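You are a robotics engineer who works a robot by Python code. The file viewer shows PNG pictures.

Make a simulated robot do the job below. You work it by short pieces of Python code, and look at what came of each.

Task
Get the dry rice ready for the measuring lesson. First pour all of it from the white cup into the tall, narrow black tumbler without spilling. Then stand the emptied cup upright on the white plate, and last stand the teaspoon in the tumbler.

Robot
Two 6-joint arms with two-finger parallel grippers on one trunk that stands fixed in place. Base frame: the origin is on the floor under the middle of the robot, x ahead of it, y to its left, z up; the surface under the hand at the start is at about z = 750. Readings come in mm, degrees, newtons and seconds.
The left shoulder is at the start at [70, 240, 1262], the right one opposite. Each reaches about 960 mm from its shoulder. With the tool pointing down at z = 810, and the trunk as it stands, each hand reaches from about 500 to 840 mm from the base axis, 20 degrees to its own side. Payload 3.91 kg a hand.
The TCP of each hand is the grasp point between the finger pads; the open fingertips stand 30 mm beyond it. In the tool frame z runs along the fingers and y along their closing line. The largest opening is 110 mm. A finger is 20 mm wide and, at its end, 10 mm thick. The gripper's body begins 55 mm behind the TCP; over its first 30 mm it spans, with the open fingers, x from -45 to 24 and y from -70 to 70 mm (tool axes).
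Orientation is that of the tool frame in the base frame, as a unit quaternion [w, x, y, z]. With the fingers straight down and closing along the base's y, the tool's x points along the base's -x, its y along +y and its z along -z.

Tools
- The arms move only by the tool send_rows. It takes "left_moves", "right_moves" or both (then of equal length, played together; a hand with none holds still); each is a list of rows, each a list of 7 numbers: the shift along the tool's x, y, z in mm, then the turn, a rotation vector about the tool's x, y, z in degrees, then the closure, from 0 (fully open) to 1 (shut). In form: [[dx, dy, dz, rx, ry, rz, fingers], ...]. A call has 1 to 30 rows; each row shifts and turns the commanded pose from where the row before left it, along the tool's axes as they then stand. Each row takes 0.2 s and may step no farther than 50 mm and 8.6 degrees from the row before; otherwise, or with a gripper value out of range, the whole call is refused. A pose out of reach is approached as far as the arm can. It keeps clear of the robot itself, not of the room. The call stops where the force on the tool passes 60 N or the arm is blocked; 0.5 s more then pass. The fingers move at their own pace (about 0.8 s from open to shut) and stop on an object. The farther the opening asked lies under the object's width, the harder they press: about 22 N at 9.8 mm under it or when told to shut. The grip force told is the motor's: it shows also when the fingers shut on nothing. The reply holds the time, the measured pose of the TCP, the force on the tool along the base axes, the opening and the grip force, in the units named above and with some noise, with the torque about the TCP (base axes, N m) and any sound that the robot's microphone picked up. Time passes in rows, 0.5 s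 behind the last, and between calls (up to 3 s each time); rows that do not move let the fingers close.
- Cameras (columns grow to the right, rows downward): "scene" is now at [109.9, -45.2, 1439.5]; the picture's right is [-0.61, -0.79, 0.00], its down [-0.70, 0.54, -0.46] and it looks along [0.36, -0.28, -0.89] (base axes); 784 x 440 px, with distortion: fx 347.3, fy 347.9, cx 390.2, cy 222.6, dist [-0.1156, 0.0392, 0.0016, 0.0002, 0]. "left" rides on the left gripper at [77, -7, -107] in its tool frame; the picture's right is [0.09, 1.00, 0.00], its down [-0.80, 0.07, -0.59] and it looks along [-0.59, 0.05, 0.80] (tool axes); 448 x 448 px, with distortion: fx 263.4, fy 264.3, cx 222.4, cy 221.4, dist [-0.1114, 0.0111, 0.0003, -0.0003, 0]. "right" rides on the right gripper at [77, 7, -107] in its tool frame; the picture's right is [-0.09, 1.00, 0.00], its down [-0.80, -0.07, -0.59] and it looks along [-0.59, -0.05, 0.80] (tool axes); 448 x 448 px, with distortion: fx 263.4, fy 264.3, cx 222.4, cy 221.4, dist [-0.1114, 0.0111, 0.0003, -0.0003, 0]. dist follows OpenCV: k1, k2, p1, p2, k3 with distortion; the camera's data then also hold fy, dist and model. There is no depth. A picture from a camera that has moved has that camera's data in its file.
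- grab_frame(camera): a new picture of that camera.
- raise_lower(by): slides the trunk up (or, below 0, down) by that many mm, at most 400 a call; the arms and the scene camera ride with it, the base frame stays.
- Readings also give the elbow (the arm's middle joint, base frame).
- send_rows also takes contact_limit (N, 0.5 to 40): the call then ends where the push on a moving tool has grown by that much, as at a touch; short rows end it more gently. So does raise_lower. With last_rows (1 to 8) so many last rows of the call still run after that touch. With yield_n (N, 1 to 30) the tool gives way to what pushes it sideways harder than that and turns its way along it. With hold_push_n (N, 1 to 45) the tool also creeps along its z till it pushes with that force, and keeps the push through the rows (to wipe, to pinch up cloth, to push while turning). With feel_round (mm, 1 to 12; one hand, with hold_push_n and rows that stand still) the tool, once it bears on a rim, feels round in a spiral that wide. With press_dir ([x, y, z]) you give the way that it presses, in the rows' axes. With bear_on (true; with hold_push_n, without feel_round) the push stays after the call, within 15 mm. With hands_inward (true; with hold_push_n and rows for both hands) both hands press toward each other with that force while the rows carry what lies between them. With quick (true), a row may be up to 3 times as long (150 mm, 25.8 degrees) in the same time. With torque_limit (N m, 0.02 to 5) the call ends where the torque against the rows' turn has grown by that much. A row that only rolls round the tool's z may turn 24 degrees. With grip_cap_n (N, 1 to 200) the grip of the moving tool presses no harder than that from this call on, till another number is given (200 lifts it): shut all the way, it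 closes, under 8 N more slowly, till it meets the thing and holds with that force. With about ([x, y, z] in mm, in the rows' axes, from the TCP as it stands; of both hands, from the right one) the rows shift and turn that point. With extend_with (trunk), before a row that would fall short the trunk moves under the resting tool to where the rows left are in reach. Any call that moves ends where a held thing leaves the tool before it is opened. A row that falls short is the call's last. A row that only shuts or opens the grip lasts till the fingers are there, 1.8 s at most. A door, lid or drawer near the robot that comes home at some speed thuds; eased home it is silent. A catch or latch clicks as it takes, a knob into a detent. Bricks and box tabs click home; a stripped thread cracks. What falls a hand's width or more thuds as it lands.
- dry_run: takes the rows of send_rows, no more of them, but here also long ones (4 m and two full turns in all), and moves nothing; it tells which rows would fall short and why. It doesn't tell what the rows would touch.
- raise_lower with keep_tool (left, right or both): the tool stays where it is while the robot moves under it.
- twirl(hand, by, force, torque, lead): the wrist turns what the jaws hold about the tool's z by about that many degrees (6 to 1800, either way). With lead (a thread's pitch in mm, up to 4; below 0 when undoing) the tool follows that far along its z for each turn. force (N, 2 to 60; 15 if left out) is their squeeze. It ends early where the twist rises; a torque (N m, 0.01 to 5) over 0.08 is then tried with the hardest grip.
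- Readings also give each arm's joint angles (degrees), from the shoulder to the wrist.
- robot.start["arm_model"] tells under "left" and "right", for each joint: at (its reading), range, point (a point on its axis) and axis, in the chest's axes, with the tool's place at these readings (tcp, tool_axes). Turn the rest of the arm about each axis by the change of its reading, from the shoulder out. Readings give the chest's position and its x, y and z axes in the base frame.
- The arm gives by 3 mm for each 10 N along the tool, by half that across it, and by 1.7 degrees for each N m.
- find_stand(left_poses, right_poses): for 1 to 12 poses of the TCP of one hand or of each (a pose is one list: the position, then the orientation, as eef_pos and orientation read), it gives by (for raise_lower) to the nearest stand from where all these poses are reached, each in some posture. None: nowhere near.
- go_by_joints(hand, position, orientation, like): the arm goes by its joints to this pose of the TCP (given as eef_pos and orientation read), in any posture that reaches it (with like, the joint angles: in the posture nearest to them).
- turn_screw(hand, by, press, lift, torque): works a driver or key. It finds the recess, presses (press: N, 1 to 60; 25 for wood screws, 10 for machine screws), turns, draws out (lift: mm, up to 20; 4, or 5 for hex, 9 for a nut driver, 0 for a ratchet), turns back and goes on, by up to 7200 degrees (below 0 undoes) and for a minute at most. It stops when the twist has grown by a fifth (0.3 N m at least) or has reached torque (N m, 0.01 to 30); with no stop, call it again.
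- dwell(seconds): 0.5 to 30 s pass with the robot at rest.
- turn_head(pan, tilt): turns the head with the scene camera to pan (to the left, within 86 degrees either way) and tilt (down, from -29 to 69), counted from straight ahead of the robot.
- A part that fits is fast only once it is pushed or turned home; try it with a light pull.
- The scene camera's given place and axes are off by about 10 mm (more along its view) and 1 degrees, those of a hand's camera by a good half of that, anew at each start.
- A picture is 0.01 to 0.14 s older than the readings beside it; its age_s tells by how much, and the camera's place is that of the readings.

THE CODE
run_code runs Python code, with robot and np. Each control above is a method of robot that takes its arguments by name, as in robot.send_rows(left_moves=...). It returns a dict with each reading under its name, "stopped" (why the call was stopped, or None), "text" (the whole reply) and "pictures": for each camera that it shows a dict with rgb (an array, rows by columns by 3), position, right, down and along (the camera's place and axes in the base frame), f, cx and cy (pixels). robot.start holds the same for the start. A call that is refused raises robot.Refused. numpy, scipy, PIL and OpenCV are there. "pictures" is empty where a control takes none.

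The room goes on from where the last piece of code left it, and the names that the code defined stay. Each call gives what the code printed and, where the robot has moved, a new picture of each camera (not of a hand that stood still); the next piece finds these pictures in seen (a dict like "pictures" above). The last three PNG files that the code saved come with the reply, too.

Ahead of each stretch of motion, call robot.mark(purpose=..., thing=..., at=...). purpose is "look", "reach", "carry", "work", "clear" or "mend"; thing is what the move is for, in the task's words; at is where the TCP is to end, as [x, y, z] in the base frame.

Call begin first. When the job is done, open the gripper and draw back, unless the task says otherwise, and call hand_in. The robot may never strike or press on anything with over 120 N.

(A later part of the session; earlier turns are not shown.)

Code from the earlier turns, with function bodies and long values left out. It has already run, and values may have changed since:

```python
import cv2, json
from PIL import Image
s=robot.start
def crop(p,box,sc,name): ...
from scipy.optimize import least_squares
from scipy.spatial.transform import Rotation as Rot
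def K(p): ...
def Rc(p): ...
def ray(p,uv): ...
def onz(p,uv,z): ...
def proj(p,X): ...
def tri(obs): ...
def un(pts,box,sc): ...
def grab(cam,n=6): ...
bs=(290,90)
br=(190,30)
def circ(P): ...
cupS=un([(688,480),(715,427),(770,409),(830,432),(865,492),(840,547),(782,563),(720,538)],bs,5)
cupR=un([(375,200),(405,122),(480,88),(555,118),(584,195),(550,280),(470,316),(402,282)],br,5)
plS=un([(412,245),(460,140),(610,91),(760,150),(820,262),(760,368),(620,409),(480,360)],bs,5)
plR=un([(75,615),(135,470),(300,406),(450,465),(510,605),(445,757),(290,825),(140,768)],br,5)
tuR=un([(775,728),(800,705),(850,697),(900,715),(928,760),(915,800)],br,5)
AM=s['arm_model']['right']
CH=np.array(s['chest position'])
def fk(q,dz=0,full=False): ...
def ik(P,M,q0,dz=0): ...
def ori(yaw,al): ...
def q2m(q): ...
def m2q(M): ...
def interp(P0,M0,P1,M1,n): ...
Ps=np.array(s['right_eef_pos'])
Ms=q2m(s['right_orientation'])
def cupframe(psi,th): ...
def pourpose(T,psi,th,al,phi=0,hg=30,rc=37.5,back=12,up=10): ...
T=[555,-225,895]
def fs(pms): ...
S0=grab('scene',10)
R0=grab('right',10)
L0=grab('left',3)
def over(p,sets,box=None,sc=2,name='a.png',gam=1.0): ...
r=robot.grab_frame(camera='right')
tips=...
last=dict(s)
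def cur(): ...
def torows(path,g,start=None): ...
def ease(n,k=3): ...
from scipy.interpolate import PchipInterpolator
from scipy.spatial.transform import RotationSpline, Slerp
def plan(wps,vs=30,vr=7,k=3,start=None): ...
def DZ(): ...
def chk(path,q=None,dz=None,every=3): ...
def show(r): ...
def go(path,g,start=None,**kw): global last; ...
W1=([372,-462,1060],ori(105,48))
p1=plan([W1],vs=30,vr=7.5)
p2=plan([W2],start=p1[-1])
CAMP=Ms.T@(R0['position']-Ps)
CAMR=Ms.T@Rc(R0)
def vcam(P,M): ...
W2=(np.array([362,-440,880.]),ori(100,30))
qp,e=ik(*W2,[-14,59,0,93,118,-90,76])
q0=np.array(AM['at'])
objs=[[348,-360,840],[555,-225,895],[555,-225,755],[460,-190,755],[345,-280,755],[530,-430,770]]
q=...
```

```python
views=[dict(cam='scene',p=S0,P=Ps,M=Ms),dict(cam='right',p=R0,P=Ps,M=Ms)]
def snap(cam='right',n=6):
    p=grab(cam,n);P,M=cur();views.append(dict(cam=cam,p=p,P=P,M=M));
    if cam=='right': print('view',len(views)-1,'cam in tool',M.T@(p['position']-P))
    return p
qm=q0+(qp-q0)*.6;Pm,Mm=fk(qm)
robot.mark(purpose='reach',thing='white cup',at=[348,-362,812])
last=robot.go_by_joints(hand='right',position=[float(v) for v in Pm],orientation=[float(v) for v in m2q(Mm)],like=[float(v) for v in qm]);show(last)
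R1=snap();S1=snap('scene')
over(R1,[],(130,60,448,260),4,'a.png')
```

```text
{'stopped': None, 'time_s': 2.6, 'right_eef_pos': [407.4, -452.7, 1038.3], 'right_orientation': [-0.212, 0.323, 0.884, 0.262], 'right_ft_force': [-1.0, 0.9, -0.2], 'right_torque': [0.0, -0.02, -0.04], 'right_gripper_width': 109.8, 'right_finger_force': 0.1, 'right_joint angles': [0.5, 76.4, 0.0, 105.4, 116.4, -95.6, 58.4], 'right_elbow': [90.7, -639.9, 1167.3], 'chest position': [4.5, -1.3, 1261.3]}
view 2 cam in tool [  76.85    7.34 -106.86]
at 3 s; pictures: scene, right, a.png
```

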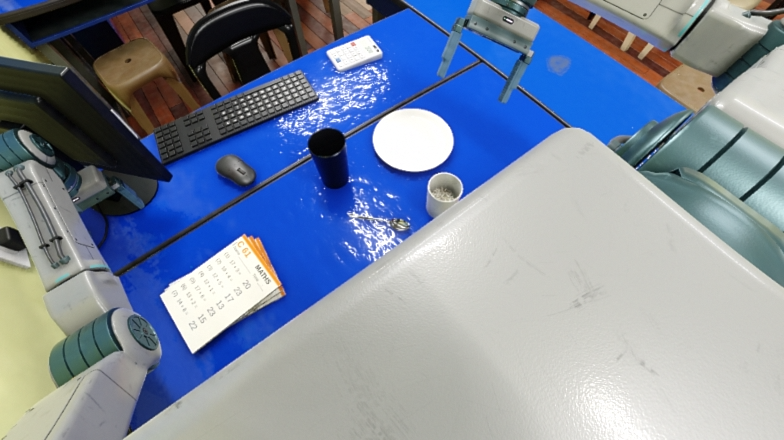

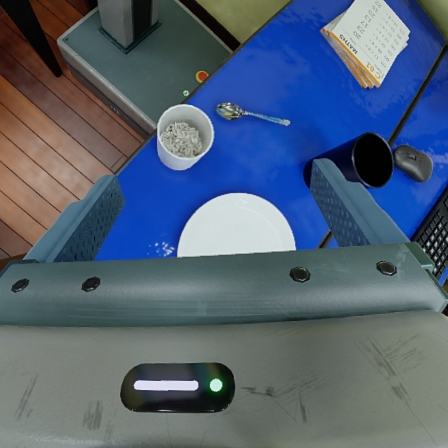

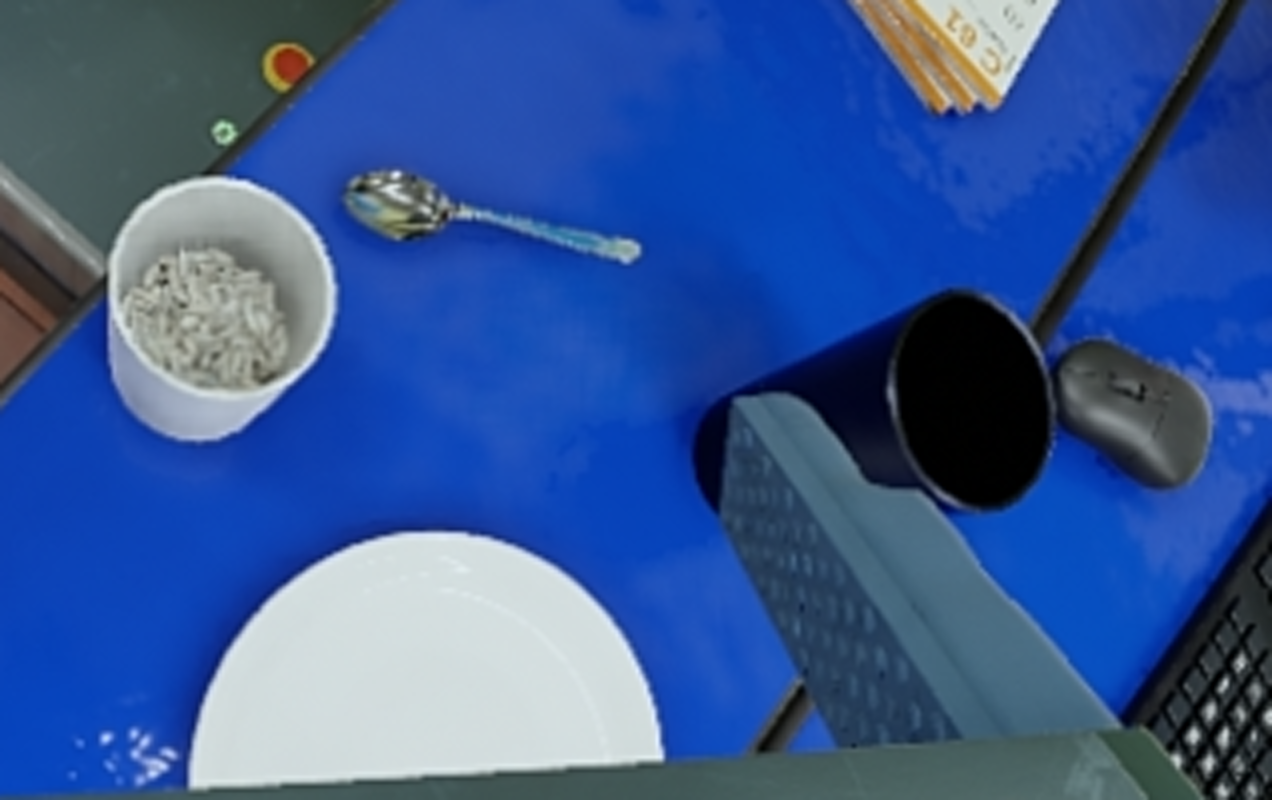

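```python
P,M=cur()
ft=np.array([[0,-60,30],[0,60,30]])
over(S1,[ft@M.T+P],(420,0,560,120),8,'a.png')
im=np.hstack([cv2.resize(R1['rgb'][150:230,70:140],None,fx=9,fy=9,interpolation=cv2.INTER_CUBIC),cv2.resize(R0['rgb'][150:230,295:365],None,fx=9,fy=9,interpolation=cv2.INTER_CUBIC)])
Image.fromarray(im).save('b.png')
im=np.hstack([cv2.resize(R1['rgb'][0:130,305:425],None,fx=5,fy=5,interpolation=cv2.INTER_CUBIC),cv2.resize(S0['rgb'][230:360,155:295],None,fx=5,fy=5,interpolation=cv2.INTER_CUBIC)])
Image.fromarray(im).save('c.png')
print(proj(S1,ft@M.T+P))
```

```text
[[494.78 107.24]
 [434.01  82.09]]
at 3 s; pictures: a.png, b.png, c.png
```

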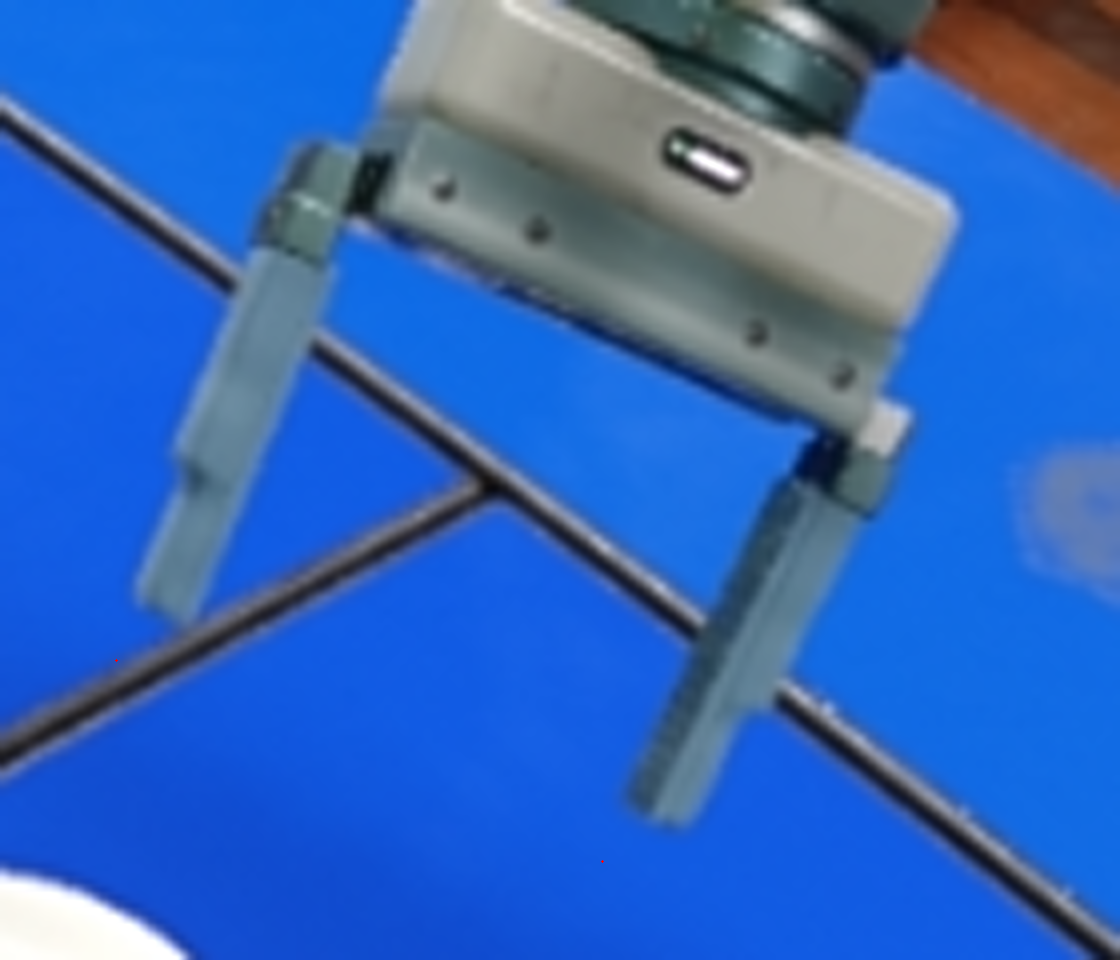

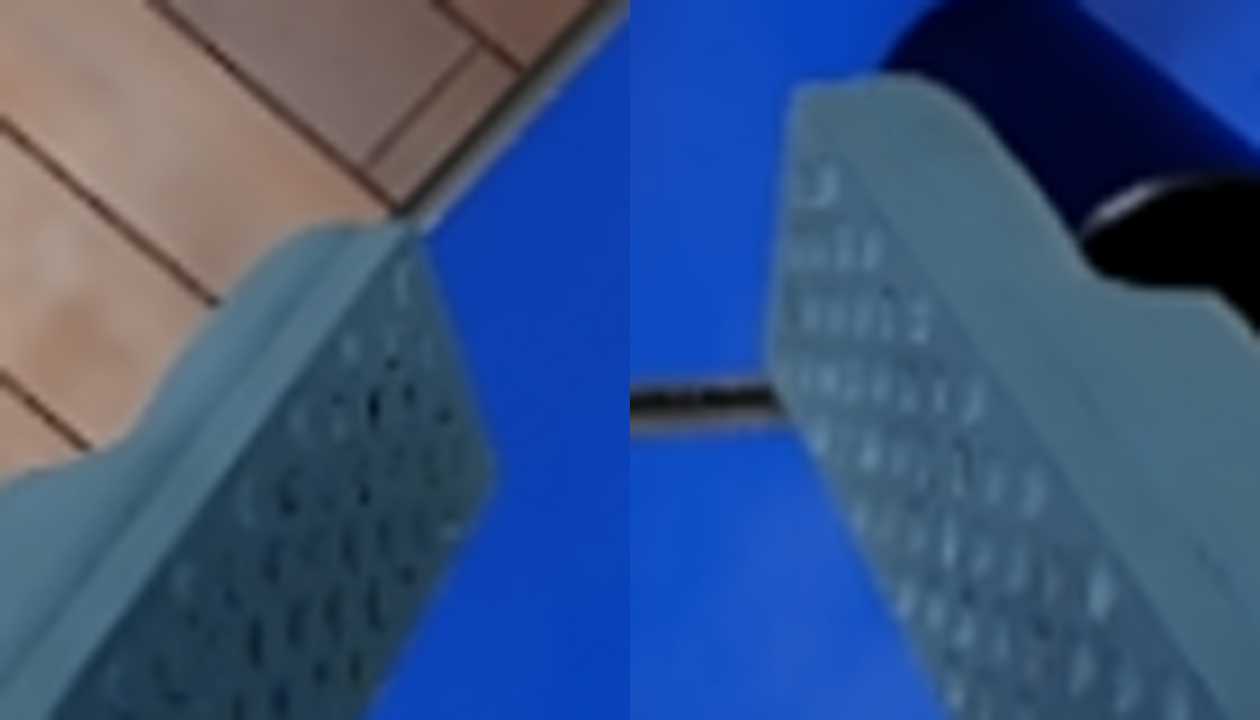

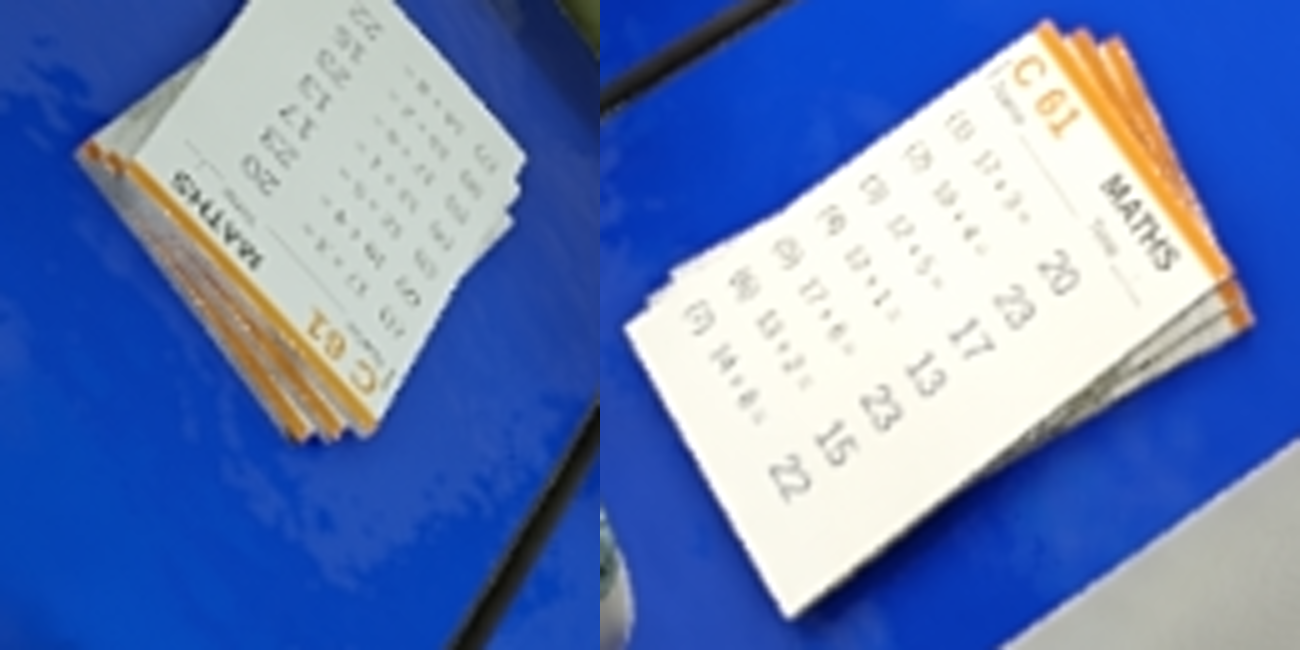

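```python
b1=(130,60)
CO=[(0,'cup',cupS),(1,'cup',cupR),(0,'plate',plS),(1,'plate',plR),(1,'tumb',tuR),
 (0,'tumb',un([(180,345),(235,240),(375,178),(500,212),(558,305),(505,425),(350,482),(225,440)],(290,110),10)),
 (0,'tbase',un([(350,735),(395,778),(450,790),(520,772),(570,730)],(290,110),10)),
 (1,'tbase',un([(675,622),(700,598),(735,590),(760,597)],br,5)),
 (2,'tbase',un([(712,408),(694,445),(699,485),(712,507)],b1,4)),
 (2,'tumb',un([(888,380),(905,320),(955,290),(1015,320),(1055,400),(1040,472),(985,512),(905,452)],b1,4)),
 (2,'cup',un([(107,280),(135,208),(210,176),(295,208),(337,295),(305,370),(228,402),(140,362)],b1,4)),
 (2,'cbase',un([(130,412),(160,434),(195,441),(230,433)],b1,4)),
 (1,'cbase',un([(385,118),(362,150),(357,185),(365,222)],br,5)),
 (0,'cbase',un([(684,605),(700,626),(718,639)],bs,5)),
 (2,'plate',un([(190,775),(215,672),(300,570),(425,531),(550,565),(635,660),(663,750)],b1,4))]
PO=[(0,'sh',un([(290,622)],bs,5)),(1,'sh',un([(826,440)],br,5)),(2,'sh',un([(641,252)],b1,4)),
 (0,'sb',un([(602,682)],bs,5)),(1,'sb',un([(674,173)],br,5)),(2,'sb',un([(344,194)],b1,4)),
 (2,'pa',un([(378,423)],(305,0),5)),(0,'pa',un([(446,19)],(155,230),5)),
 (2,'pb',un([(527,157)],(305,0),5)),(0,'pb',un([(23,326)],(155,230),5)),
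 (2,'pc',un([(75,152)],(305,0),5)),(0,'pc',un([(654,320)],(155,230),5)),
 (2,'p20',un([(260,177)],(305,0),5)),(0,'p20',un([(459,272)],(155,230),5)),
 (0,'blot',np.array([[558.5,64.5]])),(1,'blot',un([(84,131)],(0,120),3)),
 (1,'mw',un([(1187,272)],(0,120),3)),(2,'mw',un([(1130,388)],b1,4)),(0,'mw',un([(964,526)],(0,40),4))]
# tool-fixed points
def toolpts(t):
    w,zt,sx,sz,a,b=t
    return dict(f1=[w,-55,zt],f2=[-w,-55,zt],f3=[w,55,zt],f4=[-w,55,zt],s1=[sx,-b,sz],s2=[sx,-a,sz],s3=[sx,a,sz],s4=[sx,b,sz],c1=[0,-60,zt],c2=[0,60,zt])
TO=[(2,'f1',un([(417,220)],(70,150),9)),(2,'f2',un([(499,478)],(70,150),9)),(2,'f3',un([(163,87)],(295,150),9)),(2,'f4',un([(136,358)],(295,150),9)),
 (2,'s1',un([(60,496)],(0,120),3)),(2,'s2',un([(273,493)],(0,120),3)),(2,'s3',un([(899,463)],(0,120),3)),(2,'s4',un([(1160,444)],(0,120),3)),
 (3,'c1',un([(660,817)],(420,0),8)),(3,'c2',un([(164,612)],(420,0),8)),
 (3,'s1',un([(843,375)],(420,0),8)),(3,'s2',un([(756,333)],(420,0),8)),(3,'s3',un([(538,230)],(420,0),8)),(3,'s4',un([(444,187)],(420,0),8))]
C0=dict(cup=[348,-362,840,36],cbase=[348,-362,755,30],tumb=[555,-225,895,39],tbase=[555,-225,755,30],plate=[530,-430,770,100])
def corr(p,d,e=None):
    A=Rc(p);q=dict(p)
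    if e is not None: d=d+e
    q['position']=np.array(p['position'])+A@d[:3];A=A@Rot.from_rotvec(np.radians(d[3:6])).as_matrix();q['right'],q['down'],q['along']=A.T;return q
def BA(extra=None):
    global DH,DS,CI,PT,CV,TP
    cn=list(C0);pn=sorted({o[1] for o in PO});nv=len(views)
    x0=np.r_[np.zeros(12),[10,30,24,-62,30,55],np.concatenate([C0[c] for c in cn]),np.concatenate([onz(views[[o for o in PO if o[1]==n][0][0]]['p'],[o for o in PO if o[1]==n][0][2],760)[0] for n in pn]),np.zeros(6*nv)]
    def unp(x):
        i=18;C={c:x[i+4*k:i+4*k+4] for k,c in enumerate(cn)};i+=4*len(cn)
        Pt={c:x[i+3*k:i+3*k+3] for k,c in enumerate(pn)};i+=3*len(pn);E=x[i:].reshape(-1,6)
        cv=[corr(v['p'],x[:6] if v['cam']=='right' else x[6:12],E[k]) for k,v in enumerate(views)]
        return C,Pt,E,cv
    def f(x,verb=False):
        C,Pt,E,cv=unp(x);r=[];tp=toolpts(x[12:18])
        for v,n,uv in CO:
            c=C[n];X=onz(cv[v],uv,c[2]);d=X[:,:2]-c[:2];L=np.linalg.norm(d,axis=1)
            r.append((L-c[3])/np.linalg.norm(X-cv[v]['position'],axis=1)*cv[v]['f']/(1.0 if 'base' in n else .5))
            if verb: print(v,n,(L-c[3]).round(1))
        for v,n,uv in PO:
            r.append((proj(cv[v],Pt[n])-uv)[0]/.8)
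            if verb and np.abs(r[-1]).max()>1: print(v,n,r[-1]*.8)
        for v,n,uv in TO:
            r.append((proj(cv[v],views[v]['P']+views[v]['M']@tp[n])-uv)[0]/1.)
            if verb and np.abs(r[-1]).max()>1: print(v,n,r[-1])
        r+=[x[:6]/[5,5,5,.6,.6,.6],x[6:12]/[8,8,14,1,1,1],(x[12:18]-x0[12:18])/[1,.7,3,8,10,10],(E/[.4,.4,.4,.08,.08,.08]).ravel()]
        r+=[(C['cup'][:2]-C['cbase'][:2])/.3,(C['tumb'][:2]-C['tbase'][:2])/.3,[(C['cbase'][2]-C['tbase'][2])/1.5,(C['cbase'][2]-1-Pt['blot'][2])/1.5,(Pt['pc'][2]-2-Pt['blot'][2])/2,(Pt['sh'][2]-4-Pt['blot'][2])/4]]
        if extra: r.append(extra(C,Pt))
        return np.concatenate(r)
    o=least_squares(f,x0,loss='soft_l1',f_scale=2);x=o.x;f(x,True)
    sd=np.sqrt(np.diag(np.linalg.pinv(o.jac.T@o.jac)))
    CI,PT,E,CV=unp(x);sC,sP,_,_=unp(sd);DH,DS,TP=x[:6],x[6:12],x[12:18]
    print('cost',o.cost,'DH',DH,sd[:6],'\nDS',DS,sd[6:12],'\ntool',TP)
    for c in cn: print(c,CI[c],sC[c])
    for c in pn: print(c,PT[c],sP[c])
BA()
```

```text
0 cup [ 0.3  0.8  1.2 -0.8 -0.2  1.1  0.4 -0.8]
1 cup [-0.2  1.1  0.1 -0.1  0.1  0.6  0.6 -0.5]
0 plate [ 0.7  2.7  1.3 -2.8  1.2  1.2  0.2 -1.9]
1 plate [-1.2  1.7  0.4 -0.  -0.3  0.   1.2 -1.4]
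1 tumb [-0.3  1.8 -1.3 -2.9  0.2 -0.4]
0 tumb [-0.  -0.9  0.6 -0.3 -0.1  0.6  0.8  0.4]
0 tbase [-1.6 -0.1  0.5  0.2  0.2]
1 tbase [-0.2  1.3  0.7 -0. ]
2 tbase [ 0.   0.  -0.2 -0.3]
2 tumb [ 0.1  0.3  0.1 -0.8  1.7 -0.1  0.1 -0.6]
2 cup [-0.2 -0.1 -0.2 -0.3  0.  -0.6  0.  -0.1]
2 cbase [ 0.4  0.2 -0.2 -0.5]
1 cbase [-0.   0.5 -0.3 -0.5]
0 cbase [ 0.7 -0.  -0.1]
2 plate [-1.  -0.   0.9 -0.1 -0.6 -0.9  0.4]
1 sb [-1.07  0.2 ]
cost 33.13429653770809 DH [ 4.64  4.53  7.29  0.47  0.   -0.38] [0.55 0.87 0.99 0.18 0.14 0.16] 
DS [-6.17 -3.23  2.25 -1.11 -0.32  0.03] [3.14 3.21 3.73 0.29 0.27 0.18] 
tool [  9.49  30.03  22.71 -62.73  24.88  45.44]
cup [ 349.81 -359.58  835.9    36.23] [0.76 1.03 2.18 0.28]
cbase [ 349.79 -359.57  750.41   31.97] [0.82 1.08 3.72 0.83]
tumb [ 561.51 -216.11  880.05   38.99] [1.58 1.77 2.   0.35]
tbase [ 561.48 -216.12  750.24   31.13] [1.6  1.8  3.79 1.42]
plate [ 529.03 -425.11  770.28   99.39] [1.62 1.1  3.03 0.73]
blot [ 500.04 -975.8   749.66] [3.29 4.63 3.68]
mw [695.08 -40.91 783.39] [3.57 3.75 3.93]
p20 [447.89  73.96 768.02] [2.1  4.26 3.9 ]
pa [549.03  25.6  773.96] [2.57 4.   3.81]
pb [538.42 234.76 768.32] [2.99 5.98 4.44]
pc [387.63  20.87 752.58] [1.84 3.79 3.66]
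sb [ 349.43 -270.    763.88] [1.26 1.88 3.65]
sh [ 460.12 -183.54  752.77] [1.69 2.42 3.68]
at 3 s; pictures: none, as the robot has not moved
```

```python
AL=26;MG=ori(100,AL);PG=np.array([349.8,-359.6,800.])
pre=PG-80*MG[:,2]+[0,0,12]
p2=plan([(pre,MG)],vs=28);chk(p2)
t=robot.dry_run(right_moves=torows(p2+plan([(PG,MG)],start=p2[-1]),0))['text'];print(t)
if 'short' not in t:
    go(p2,0);R2=snap();S2=snap('scene')
    def ring(c,n=60): a=np.linspace(0,2*np.pi,n,endpoint=False);return np.c_[c[0]+c[3]*np.cos(a),c[1]+c[3]*np.sin(a),np.full(n,c[2])]
    over(corr(R2,DH),[ring(CI[c]) for c in CI],(100,0,448,260),4,'a.png')
```

```text
0 [ 406. -452. 1030.] [  0.  75.   0. 104. 116. -96.  59.] 0.0
3 [ 390. -444.  967.] [ -6.  69.   0. 100. 117. -94.  65.] 0.0
6 [ 374. -436.  895.] [-10.  60.   0.  93. 116. -95.  70.] 0.0
9 [ 362. -430.  847.] [-11.  54.   0.  88. 116. -95.  73.] 0.0
every row is in reach
{'stopped': None, 'time_s': 5.0, 'right_eef_pos': [358.8, -430.7, 846.5], 'right_orientation': [-0.408, 0.544, 0.65, 0.339], 'right_ft_force': [0.0, -0.8, 0.1], 'right_torque': [0.03, 0.02, 0.02], 'right_gripper_width': 109.8, 'right_finger_force': 0.1, 'right_joint angles': [-12.0, 54.3, 0.0, 88.3, 116.5, -94.6, 73.2], 'right_elbow': [41.2, -573.1, 1023.6], 'chest position': [4.3, -1.2, 1261.3]}
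  > right joints allow a turn about the tool's z of: [90.0, -240.0]
miss [-3.49 -0.29 -0.57] [0.05 0.19 0.26]
view 4 cam in tool [  77.09    8.54 -108.19]
at 5 s; pictures: scene, right, a.png
```

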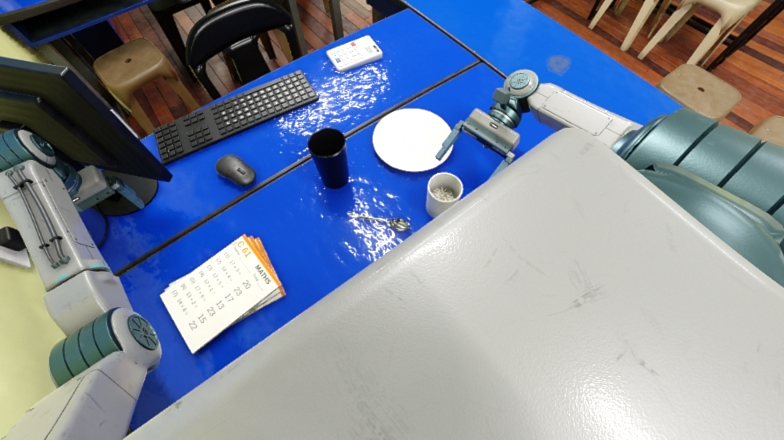

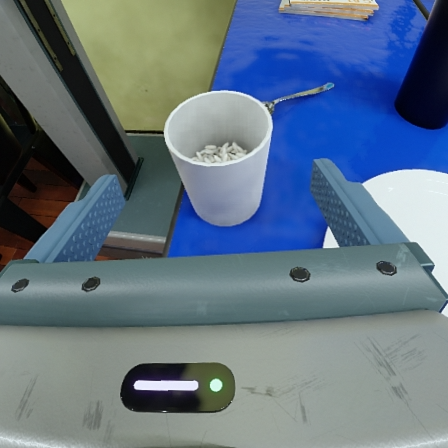

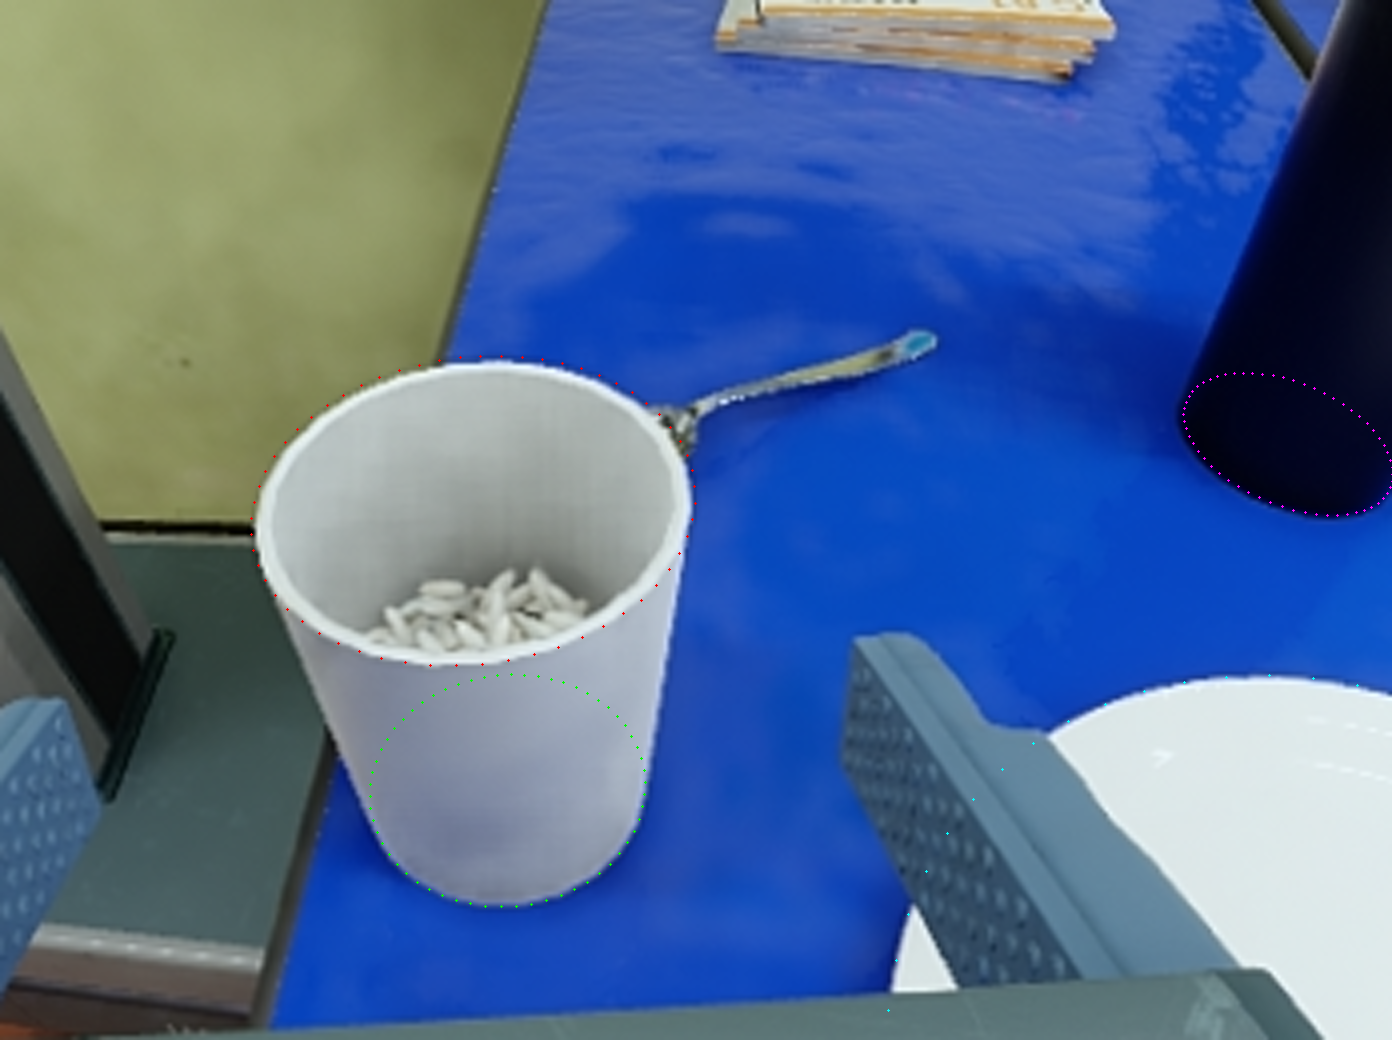

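```python
b2=(100,0)
CO+=[(4,'cup',un([(255,530),(290,442),(390,378),(500,360),(610,388),(675,445),(693,510),(655,590),(560,647),(440,665),(330,638),(272,585)],b2,4)),
 (4,'cbase',un([(390,858),(440,896),(505,907),(570,893),(625,848)],b2,4)),
 (4,'tbase',un([(1179,420),(1200,465),(1260,506),(1325,518),(1375,503)],b2,4)),
 (4,'plate',un([(1060,730),(1150,690),(1270,676),(1380,692),(895,960)],b2,4))]
PO+=[(4,'sh',un([(938,337)],b2,4)),(4,'pa',un([(1113,22)],b2,4))]
BA()
for i in range(4):
    p=robot.grab_frame(camera='right')['pictures']['right'];print(p['position'],p['along'])
print(R2['position']-cur()[1]@np.array([77,7,-107.]),cur()[0],fk(last['right_joint angles'])[0])
```

```text
0 cup [ 0.5  1.1  1.5 -0.5  0.1  1.4  0.6 -0.7]
1 cup [-0.1  1.2  0.1 -0.1  0.3  0.9  1.  -0.2]
0 plate [ 0.9  2.8  1.1 -3.1  1.1  1.4  0.5 -1.6]
1 plate [-1.3  1.8  0.5  0.1 -0.2 -0.1  0.9 -1.7]
1 tumb [-0.2  1.9 -1.2 -2.9  0.1 -0.6]
0 tumb [ 0.  -0.8  0.6 -0.3 -0.1  0.6  0.8  0.4]
0 tbase [-1.2 -0.   0.3 -0.   0.1]
1 tbase [-0.3  1.2  0.8  0.3]
2 tbase [ 0.  -0.3 -0.6 -0.6]
2 tumb [ 0.1  0.3  0.1 -0.8  1.8 -0.   0.1 -0.6]
2 cup [ 0.1  0.1 -0.1 -0.2  0.2 -0.3  0.4  0.2]
2 cbase [ 0.3  0.2 -0.2 -0.4]
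1 cbase [-0.2  0.3 -0.5 -0.6]
0 cbase [ 0.7 -0.2 -0.3]
2 plate [-0.8  0.2  1.1 -0.1 -0.6 -1.   0.2]
4 cup [-0.1  0.2  0.1  0.1 -0.6 -0.5  0.1  0.4 -0.1 -0.2 -0.1 -0.2]
4 cbase [ 0.2  0.1 -0.3  0.   0.2]
4 tbase [ 0.2  0.3  0.5 -0.5 -0. ]
4 plate [-0.8 -0.   0.3  0.3  0. ]
1 sb [-1.07  0.17]
cost 41.631316167648286 DH [ 4.44  4.88  6.99  0.52  0.09 -0.44] [0.41 0.63 0.93 0.12 0.11 0.14] 
DS [-5.38 -2.06 -0.44 -1.11 -0.44 -0.05] [2.98 2.82 2.76 0.25 0.25 0.17] 
tool [  9.49  29.96  22.7  -62.97  24.84  45.39]
cup [ 349.68 -358.94  834.7    36.17] [0.46 0.76 1.   0.2 ]
cbase [ 349.66 -358.94  748.34   32.08] [0.54 0.81 1.91 0.62]
tumb [ 562.21 -214.57  879.08   39.2 ] [1.13 1.12 1.23 0.29]
tbase [ 562.15 -214.56  747.82   30.94] [1.15 1.15 1.72 0.87]
plate [ 529.89 -424.5   769.04   99.76] [0.99 0.87 1.56 0.49]
blot [ 501.66 -977.06  747.74] [2.7  3.65 2.14]
mw [696.36 -38.09 781.96] [2.94 2.81 3.11]
p20 [447.66  76.94 766.63] [1.86 3.   2.83]
pa [550.16  29.57 769.77] [1.9  2.8  2.22]
pb [538.46 238.88 767.  ] [2.58 4.23 3.25]
pc [387.21  23.56 750.86] [1.65 2.62 2.36]
sb [ 349.25 -268.97  762.34] [1.06 1.53 2.85]
sh [ 460.47 -181.86  751.08] [1.16 1.78 1.96]
[ 378.9 -491.7  963.1] [-0.14  0.45 -0.88]
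[ 378.9 -491.7  963.1] [-0.14  0.45 -0.88]
[ 378.9 -491.7  963.1] [-0.14  0.45 -0.88]
[ 378.9 -491.7  963.1] [-0.14  0.45 -0.88]
[ 360.5  -431.44  847.1 ] [ 358.8 -430.7  846.5] [ 357.6  -429.42  848.18]
at 5 s; pictures: none, as the robot has not moved
```

```python
CAMR=Rot.from_matrix([v['M'].T@Rc(v['p']) for v in views if v['cam']=='right']).mean().as_matrix();print(CAMR.T.round(4).tolist())
CAMP=np.array([77,7,-107.])
def cur():
    p=robot.grab_frame(camera='right')['pictures']['right'];M=Rc(p)@CAMR.T
    return np.array(p['position'])-M@CAMP,M
PG=np.array([349.7,-359.2,798.7])
p3=plan([(PG,MG)],vs=16)
go(p3,0);print(cur()[0])
```

```text
[[-0.0878, 0.9961, 0.0014], [-0.8008, -0.0697, -0.5948], [-0.5924, -0.0534, 0.8039]]
{'stopped': None, 'time_s': 7.5, 'right_eef_pos': [350.3, -359.8, 798.1], 'right_orientation': [-0.404, 0.546, 0.651, 0.34], 'right_ft_force': [0.4, -0.8, -0.7], 'right_torque': [0.01, 0.01, 0.01], 'right_gripper_width': 109.8, 'right_finger_force': 0.0, 'right_joint angles': [-12.3, 43.2, 0.0, 92.1, 105.4, -92.6, 76.4], 'right_elbow': [25.9, -522.6, 969.3], 'chest position': [4.2, -0.9, 1261.3]}
  > right joints allow a turn about the tool's z of: [90.0, -240.0]
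miss [ 1.59  0.48 -0.35] [-0.16 -0.2  -0.2 ]
[ 351.29 -358.72  798.35]
at 8 s; pictures: scene, right
```

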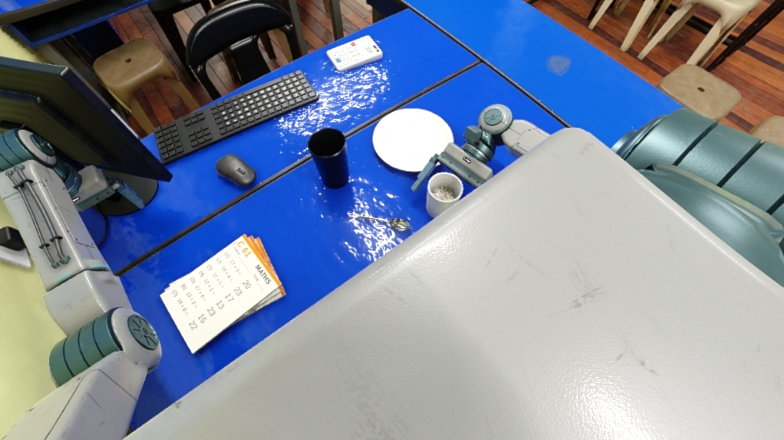

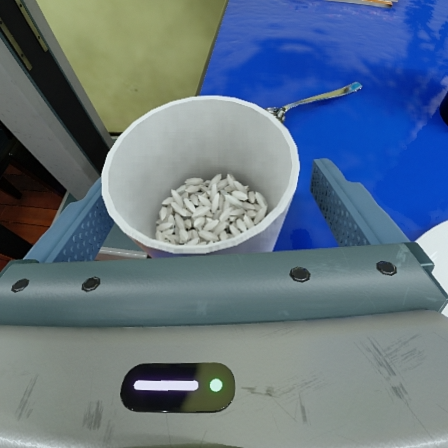

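```python
R3=snap();P,M=cur()
c3=corr(R3,DH)
cupuv=np.array([(101,188),(112,147),(150,111),(205,95.5),(255,106),(289,133),(299.5,168),(287,204),(250,235),(190,251),(140,240),(112,217)],float)
for z in (832,834.7,837): 
    c=circ(onz(c3,cupuv,z));print(z,c,M.T@(np.r_[c[:2],P[2]]-P))
over(c3,[ring(CI['cup']),cupuv],(80,60,400,280),4,'a.png')
c=circ(onz(c3,cupuv,834.7));off=M.T@(np.r_[c[:2],P[2]]-P)
if abs(off[1])<3:
    last=robot.send_rows(right_moves=[[0,0,0,0,0,0,1]]);show(last)
    R4=snap()
```

```text
view 6 cam in tool [  77.    7. -107.]
832 [ 348.75 -356.43   36.58] [ 1.19 -2.12  2.41]
834.7 [ 349.61 -358.73   35.25] [ 0.13 -1.66  0.25]
837 [ 350.34 -360.68   34.11] [-0.78 -1.27 -1.6 ]
{'stopped': None, 'time_s': 9.3, 'right_eef_pos': [350.6, -359.6, 797.9], 'right_orientation': [-0.405, 0.546, 0.649, 0.341], 'right_ft_force': [0.8, -0.1, 1.6], 'right_mean force': [0.19, -0.11, 0.71], 'right_torque': [0.01, -0.01, 0.0], 'right_gripper_width': 68.4, 'right_finger_force': 22.0, 'right_joint angles': [-12.2, 43.0, 0.0, 91.8, 105.5, -92.8, 76.3], 'right_elbow': [25.7, -521.6, 962.1], 'chest position': [2.5, -1.3, 1261.0]}
  > right joints allow a turn about the tool's z of: [90.0, -240.0]
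view 7 cam in tool [  77.    7. -107.]
at 9 s; pictures: scene, right, a.png
```

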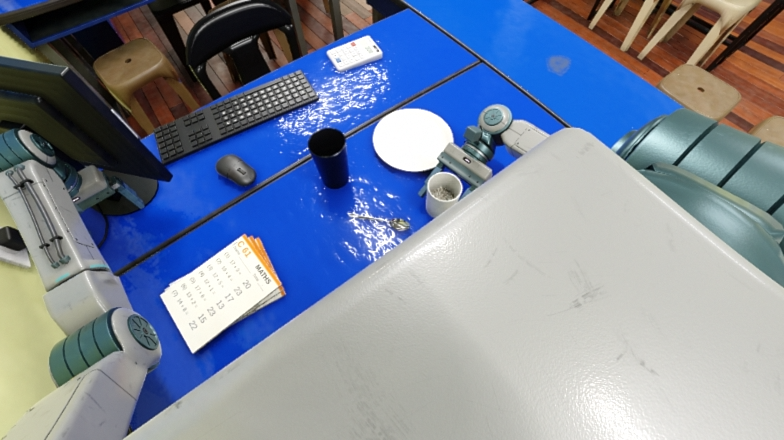

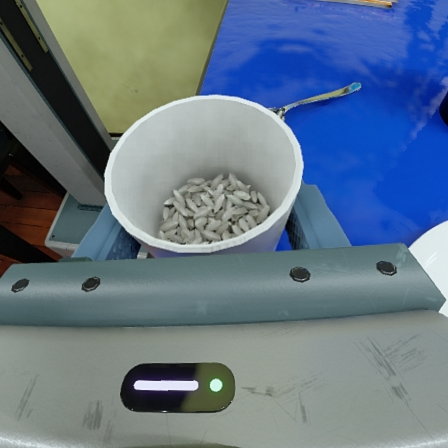

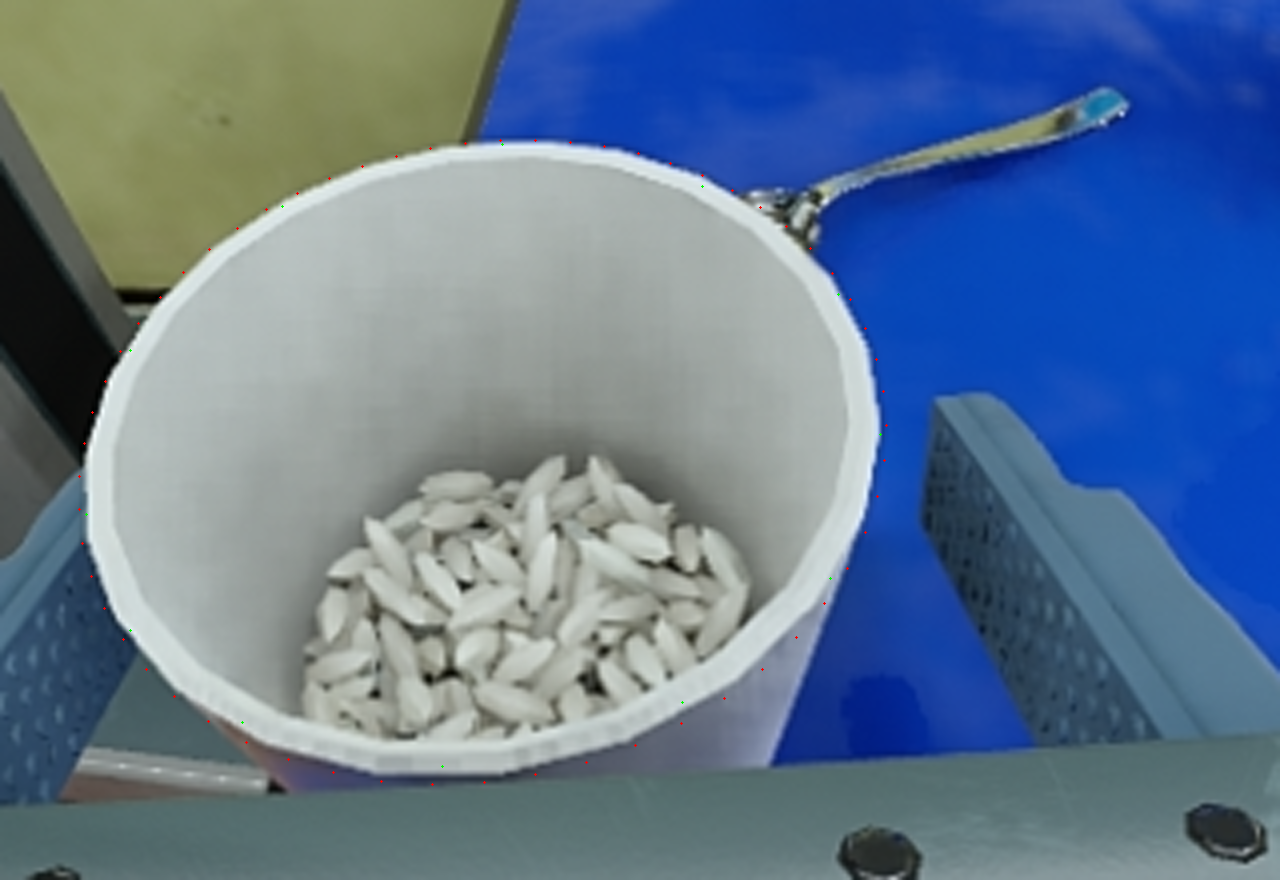

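```python
P,M=cur();PGr,MGr=P.copy(),M.copy()
G=cupframe(100,0).T@M   # tool axes in cup frame
print(np.degrees(Rot.from_matrix(G@ori(0,AL).T).as_rotvec()))
HG=834.3-P[2];HB=748.5-P[2];RC=35.7;print(P,HG,HB)
TU=CI['tumb'][:3].copy()
def pp(psi,th,back,up,side=0):
    C=cupframe(psi,th);H=cupframe(psi,0)
    lip=TU-back*H[:,0]+side*H[:,1]+[0,0,up]
    return lip-C@np.array([RC,0,HG]),C@ori(0,AL)
def cupM(psi,th): return cupframe(psi,th)@ori(0,AL)
a=np.linspace(0,2*np.pi,48,endpoint=False)
cuppts=np.vstack([np.c_[r*np.cos(a),r*np.sin(a),np.full(48,h)] for r,h in zip(np.linspace(32.5,RC,24),np.linspace(HB,HG,24))])@ori(0,AL)
def box(x0,x1,y0,y1,z0,z1,st=5):
    return np.stack(np.meshgrid(*[np.linspace(a,b,int(abs(b-a)/st)+2) for a,b in((x0,x1),(y0,y1),(z0,z1))]),-1).reshape(-1,3)
def hand(w): return np.vstack([box(-10,10,s_*w/2,s_*(w/2+10),0,30) for s_ in(1,-1)]+[box(-12,12,s_*w/2,s_*(w/2+16),-55,2) for s_ in(1,-1)]+[box(-45,24,-70,70,-85,-55,8),box(-45,30,-70,70,-115,-85,10),box(-45,45,-45,45,-235,-115,15),box(57,97,-20,34,-127,-97,10)])
def dtumb(X):
    r=np.linalg.norm(X[:,:2]-TU[:2],axis=1);z=X[:,2]
    A=np.array([31,748.]);B=np.array([39,TU[2]]);d=B-A;Q=np.c_[r,z]-A
    t=np.clip(Q@d/(d@d),0,1);return np.linalg.norm(Q-t[:,None]*d,axis=1).min()
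def clear(path,pts): return np.array([dtumb(pts@m.T+p) for p,m in path]).round(0)
PSI=181
for dz in (125,140):
    st=(P+[0,0,dz],M)
    pc=plan([([545,-335,940],cupM(122,30)),([628,-270,940],cupM(155,48)),pp(PSI,57,36,32)],vs=22,vr=5,start=st)
    print(dz,len(pc));q=chk([st]+pc,dz=dz);print(clear(pc,cuppts),clear(pc,hand(68)))
    pr=[pp(PSI,th,np.interp(th,[57,75,90,105,135],[36,20,15,14,10]),np.interp(th,[57,75,90,105,135],[32,15,7,4,4])) for th in range(60,140,5)]
    chk(pr,q,dz,2);print(clear(pr,cuppts),clear(pr,hand(68)))
```

```text
[-0.12 -0.   -0.12]
[ 350.94 -358.67  796.77] 37.52612173934904 -48.27387826065092
125 24
0 [ 351. -359.  922.] [-12.  43.   0.  91. 105. -93.  76.] 0.0
3 [ 404. -357.  928.] [  -1.   38.    0.   88.   94. -101.   78.] 0.0
6 [ 474. -350.  936.] [  12.   30.    0.   83.   76. -112.   75.] 0.0
8 [ 513. -343.  939.] [  18.   26.    0.   80.   64. -115.   70.] 7.9
9 [ 530. -339.  940.] [  20.   24.    0.   78.   58. -115.   67.] 15.9
10 [ 546. -335.  940.] [  23.   22.    0.   77.   52. -115.   64.] 21.8
11 [ 560. -330.  940.] [  25.   20.    0.   74.   46. -115.   58.] 26.3
12 [ 573. -323.  940.] [  28.   17.    0.   71.   40. -115.   52.] 28.3
13 [ 586. -314.  940.] [  30.   15.    0.   69.   34. -115.   46.] 28.1
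14 [ 598. -305.  940.] [  32.   13.    0.   67.   29. -115.   41.] 26.0
15 [ 609. -295.  940.] [  33.   10.    0.   66.   23. -115.   36.] 22.6
16 [ 618. -285.  940.] [  34.    8.    0.   66.   18. -115.   32.] 18.3
17 [ 625. -275.  940.] [  35.    6.    0.   66.   14. -115.   27.] 13.5
18 [ 631. -265.  940.] [  35.    5.    0.   67.   10. -115.   23.] 8.5
19 [ 636. -255.  938.] [  35.    3.    0.   67.    7. -115.   18.] 2.2
21 [ 645. -235.  930.] [  35.    0.    0.   67.    2. -112.    9.] 0.0
24 [ 649. -213.  921.] [  34.   -3.    0.   68.   -2. -108.    0.] 0.0
[177. 163. 143. 125. 110.  97.  86.  78.  71.  67.  62.  57.  53.  49.  46.  44.  43.  42.  40.  37.  34.  30.  27.  26.] [161. 147. 128. 110.  95.  83.  73.  65.  60.  56.  53.  50.  48.  46.  45.  45.  44.  44.  44.  43.  43.  43.  43.  44.]
0 [ 646. -213.  920.] [  32.   -3.    0.   71.   -2. -107.   -0.] 0.0
2 [ 634. -213.  920.] [  25.   -3.    0.   81.   -3. -101.   -1.] 0.0
4 [ 624. -213.  920.] [ 19.  -3.   0.  90.  -3. -93.  -1.] 0.0
6 [ 615. -214.  922.] [ 13.  -4.   0.  96.  -3. -83.  -1.] 0.0
8 [ 607. -214.  926.] [  8.  -4.   0. 100.  -3. -72.  -2.] 0.0
10 [ 599. -214.  929.] [  3.  -4.   0. 104.  -2. -60.  -2.] 0.0
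12 [ 589. -214.  933.] [ -2.  -4.   0. 105.  -2. -47.  -3.] 0.0
14 [ 579. -214.  935.] [ -6.  -4.   0. 105.  -0. -33.  -4.] 0.0
15 [ 573. -214.  935.] [ -8.  -4.   0. 104.   1. -25.  -4.] 0.0
[23. 19. 14. 10.  9.  9.  8.  9. 10. 11. 13. 16. 18. 18. 18. 18.] [42. 39. 36. 32. 32. 31. 29. 30. 30. 31. 32. 33. 34. 35. 37. 38.]
140 24
0 [ 351. -359.  937.] [-12.  43.   0.  91. 105. -93.  76.] 0.0
3 [ 404. -357.  938.] [  -1.   38.    0.   87.   93. -101.   77.] 0.0
6 [ 474. -350.  939.] [  12.   30.    0.   81.   75. -111.   73.] 0.0
8 [ 513. -343.  940.] [  19.   25.    0.   77.   62. -115.   68.] 3.0
9 [ 531. -339.  940.] [  21.   23.    0.   76.   56. -115.   65.] 9.7
10 [ 546. -335.  940.] [  23.   21.    0.   74.   50. -115.   62.] 14.5
11 [ 560. -329.  940.] [  25.   19.    0.   72.   44. -115.   56.] 18.0
12 [ 574. -322.  940.] [  28.   17.    0.   70.   39. -115.   50.] 19.3
13 [ 587. -314.  940.] [  30.   14.    0.   67.   33. -115.   45.] 18.4
14 [ 598. -305.  940.] [  32.   12.    0.   66.   28. -115.   40.] 15.9
15 [ 609. -295.  940.] [  33.   10.    0.   65.   22. -115.   36.] 12.3
16 [ 618. -285.  940.] [  34.    8.    0.   65.   18. -115.   31.] 7.9
17 [ 625. -275.  940.] [  34.    6.    0.   65.   13. -115.   27.] 3.2
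18 [ 631. -265.  940.] [  35.    5.    0.   66.   10. -115.   22.] 0.0
21 [ 645. -235.  930.] [  35.    0.    0.   65.    2. -110.    9.] 0.0
24 [ 649. -213.  921.] [  34.   -3.    0.   66.   -2. -106.    0.] 0.0
[177. 163. 144. 126. 111.  97.  87.  78.  71.  67.  62.  57.  53.  49.  46.  44.  43.  42.  40.  37.  34.  30.  27.  26.] [164. 150. 130. 113.  97.  84.  74.  66.  60.  56.  52.  50.  48.  46.  45.  45.  44.  44.  44.  43.  43.  43.  43.  44.]
0 [ 646. -213.  920.] [  31.   -3.    0.   69.   -2. -105.   -0.] 0.0
2 [ 634. -213.  920.] [ 25.  -3.   0.  80.  -3. -98.  -0.] 0.0
4 [ 624. -213.  920.] [ 19.  -3.   0.  88.  -3. -90.  -1.] 0.0
6 [ 615. -214.  922.] [ 13.  -3.   0.  94.  -3. -81.  -1.] 0.0
8 [ 607. -214.  926.] [  8.  -4.   0.  99.  -3. -70.  -2.] 0.0
10 [ 599. -214.  929.] [  2.  -4.   0. 102.  -2. -58.  -2.] 0.0
12 [ 589. -214.  933.] [ -2.  -4.   0. 103.  -2. -45.  -3.] 0.0
14 [ 579. -214.  935.] [ -6.  -4.   0. 103.  -0. -30.  -4.] 0.0
15 [ 573. -214.  935.] [ -8.  -4.   0. 102.   1. -23.  -4.] 0.0
[23. 19. 14. 10.  9.  9.  8.  9. 10. 11. 13. 16. 18. 18. 18. 18.] [42. 39. 36. 32. 32. 31. 29. 30. 30. 31. 32. 33. 34. 35. 37. 38.]
at 9 s; pictures: none, as the robot has not moved
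```

```python
HG=36.6;HB=-49.3
st=(P+[0,0,135],M)
pc=plan([pp(112,50,58,38),pp(145,57,46,34),pp(178,59,36,30)],vs=22,vr=5,start=st)
q=chk([st]+pc,dz=135,every=2);print(clear(pc,cuppts),clear(pc,hand(68)))
robot.mark(purpose='carry',thing='white cup',at=[float(v) for v in pc[-1][0]])
last=robot.raise_lower(by=135,keep_tool='left');print(last['text'])
R5=snap();S5=snap('scene')
```

```text
0 [ 351. -359.  932.] [-12.  43.   0.  91. 105. -93.  76.] 0.0
2 [ 382. -357.  930.] [ -6.  40.   0.  90.  99. -96.  78.] 0.0
4 [ 440. -352.  927.] [   4.   34.    0.   86.   85. -101.   80.] 0.0
6 [ 492. -345.  925.] [  12.   29.    0.   83.   70. -105.   79.] 0.0
8 [ 536. -337.  923.] [  18.   24.    0.   79.   56. -108.   76.] 0.0
10 [ 571. -328.  922.] [  23.   19.    0.   77.   43. -109.   72.] 0.0
12 [ 597. -319.  921.] [  26.   15.    0.   76.   29. -108.   69.] 0.0
14 [ 614. -308.  921.] [  28.   11.    0.   74.   22. -108.   61.] 0.0
16 [ 628. -295.  922.] [  30.    9.    0.   71.   16. -108.   51.] 0.0
18 [ 637. -280.  923.] [  31.    6.    0.   70.   11. -108.   41.] 0.0
20 [ 642. -265.  923.] [  32.    4.    0.   69.    7. -107.   31.] 0.0
22 [ 645. -250.  923.] [  32.    2.    0.   69.    4. -107.   22.] 0.0
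24 [ 647. -234.  922.] [  32.   -0.    0.   69.    1. -106.   12.] 0.0
26 [ 648. -220.  921.] [  32.   -2.    0.   68.   -1. -106.    4.] 0.0
27 [ 648. -218.  921.] [  32.   -2.    0.   69.   -2. -106.    3.] 0.0
[176. 159. 136. 116.  98.  83.  72.  62.  56.  51.  47.  44.  41.  40.  39.  38.  36.  35.  34.  32.  30.  29.  28.  27.  26.  25.  25.] [161. 144. 120.  99.  81.  67.  58.  53.  53.  54.  56.  59.  61.  59.  58.  57.  56.  54.  53.  51.  49.  47.  45.  44.  44.  44.  44.]
time_s: 11.9
left_eef_pos: [723.7, 240.0, 847.9]
left_orientation: [-0.001, 0.0, 1.0, 0.0]
left_ft_force: [-0.7, -1.3, 1.2]
left_torque: [0.01, -0.01, -0.01]
left_gripper_width: 110.1
left_finger_force: 0.1
left_joint angles: [44.1, 0.0, 0.0, 37.0, 0.0, -81.1, 0.0]
left_elbow: [370.6, 241.5, 1114.5]
right_eef_pos: [349.8, -359.5, 931.7]
right_orientation: [-0.405, 0.546, 0.649, 0.341]
right_ft_force: [0.5, 0.5, -2.6]
right_torque: [0.04, -0.02, -0.02]
right_gripper_width: 68.4
right_finger_force: 22.2
right_joint angles: [-12.3, 43.1, 0.0, 91.9, 105.5, -92.7, 76.3]
right_elbow: [27.2, -520.8, 1100.9]
trunk travel left (down, up): [-892.0, 48.0]
chest position: [4.5, -1.8, 1395.4]
chest axes: [[1.0, 0.0, -0.0028], [0.0, 1.0, 0.0012], [0.0028, -0.0012, 1.0]]
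head pan, tilt: [-37.6, 62.6]
view 8 cam in tool [  77.    7. -107.]
at 12 s; pictures: scene, right
```

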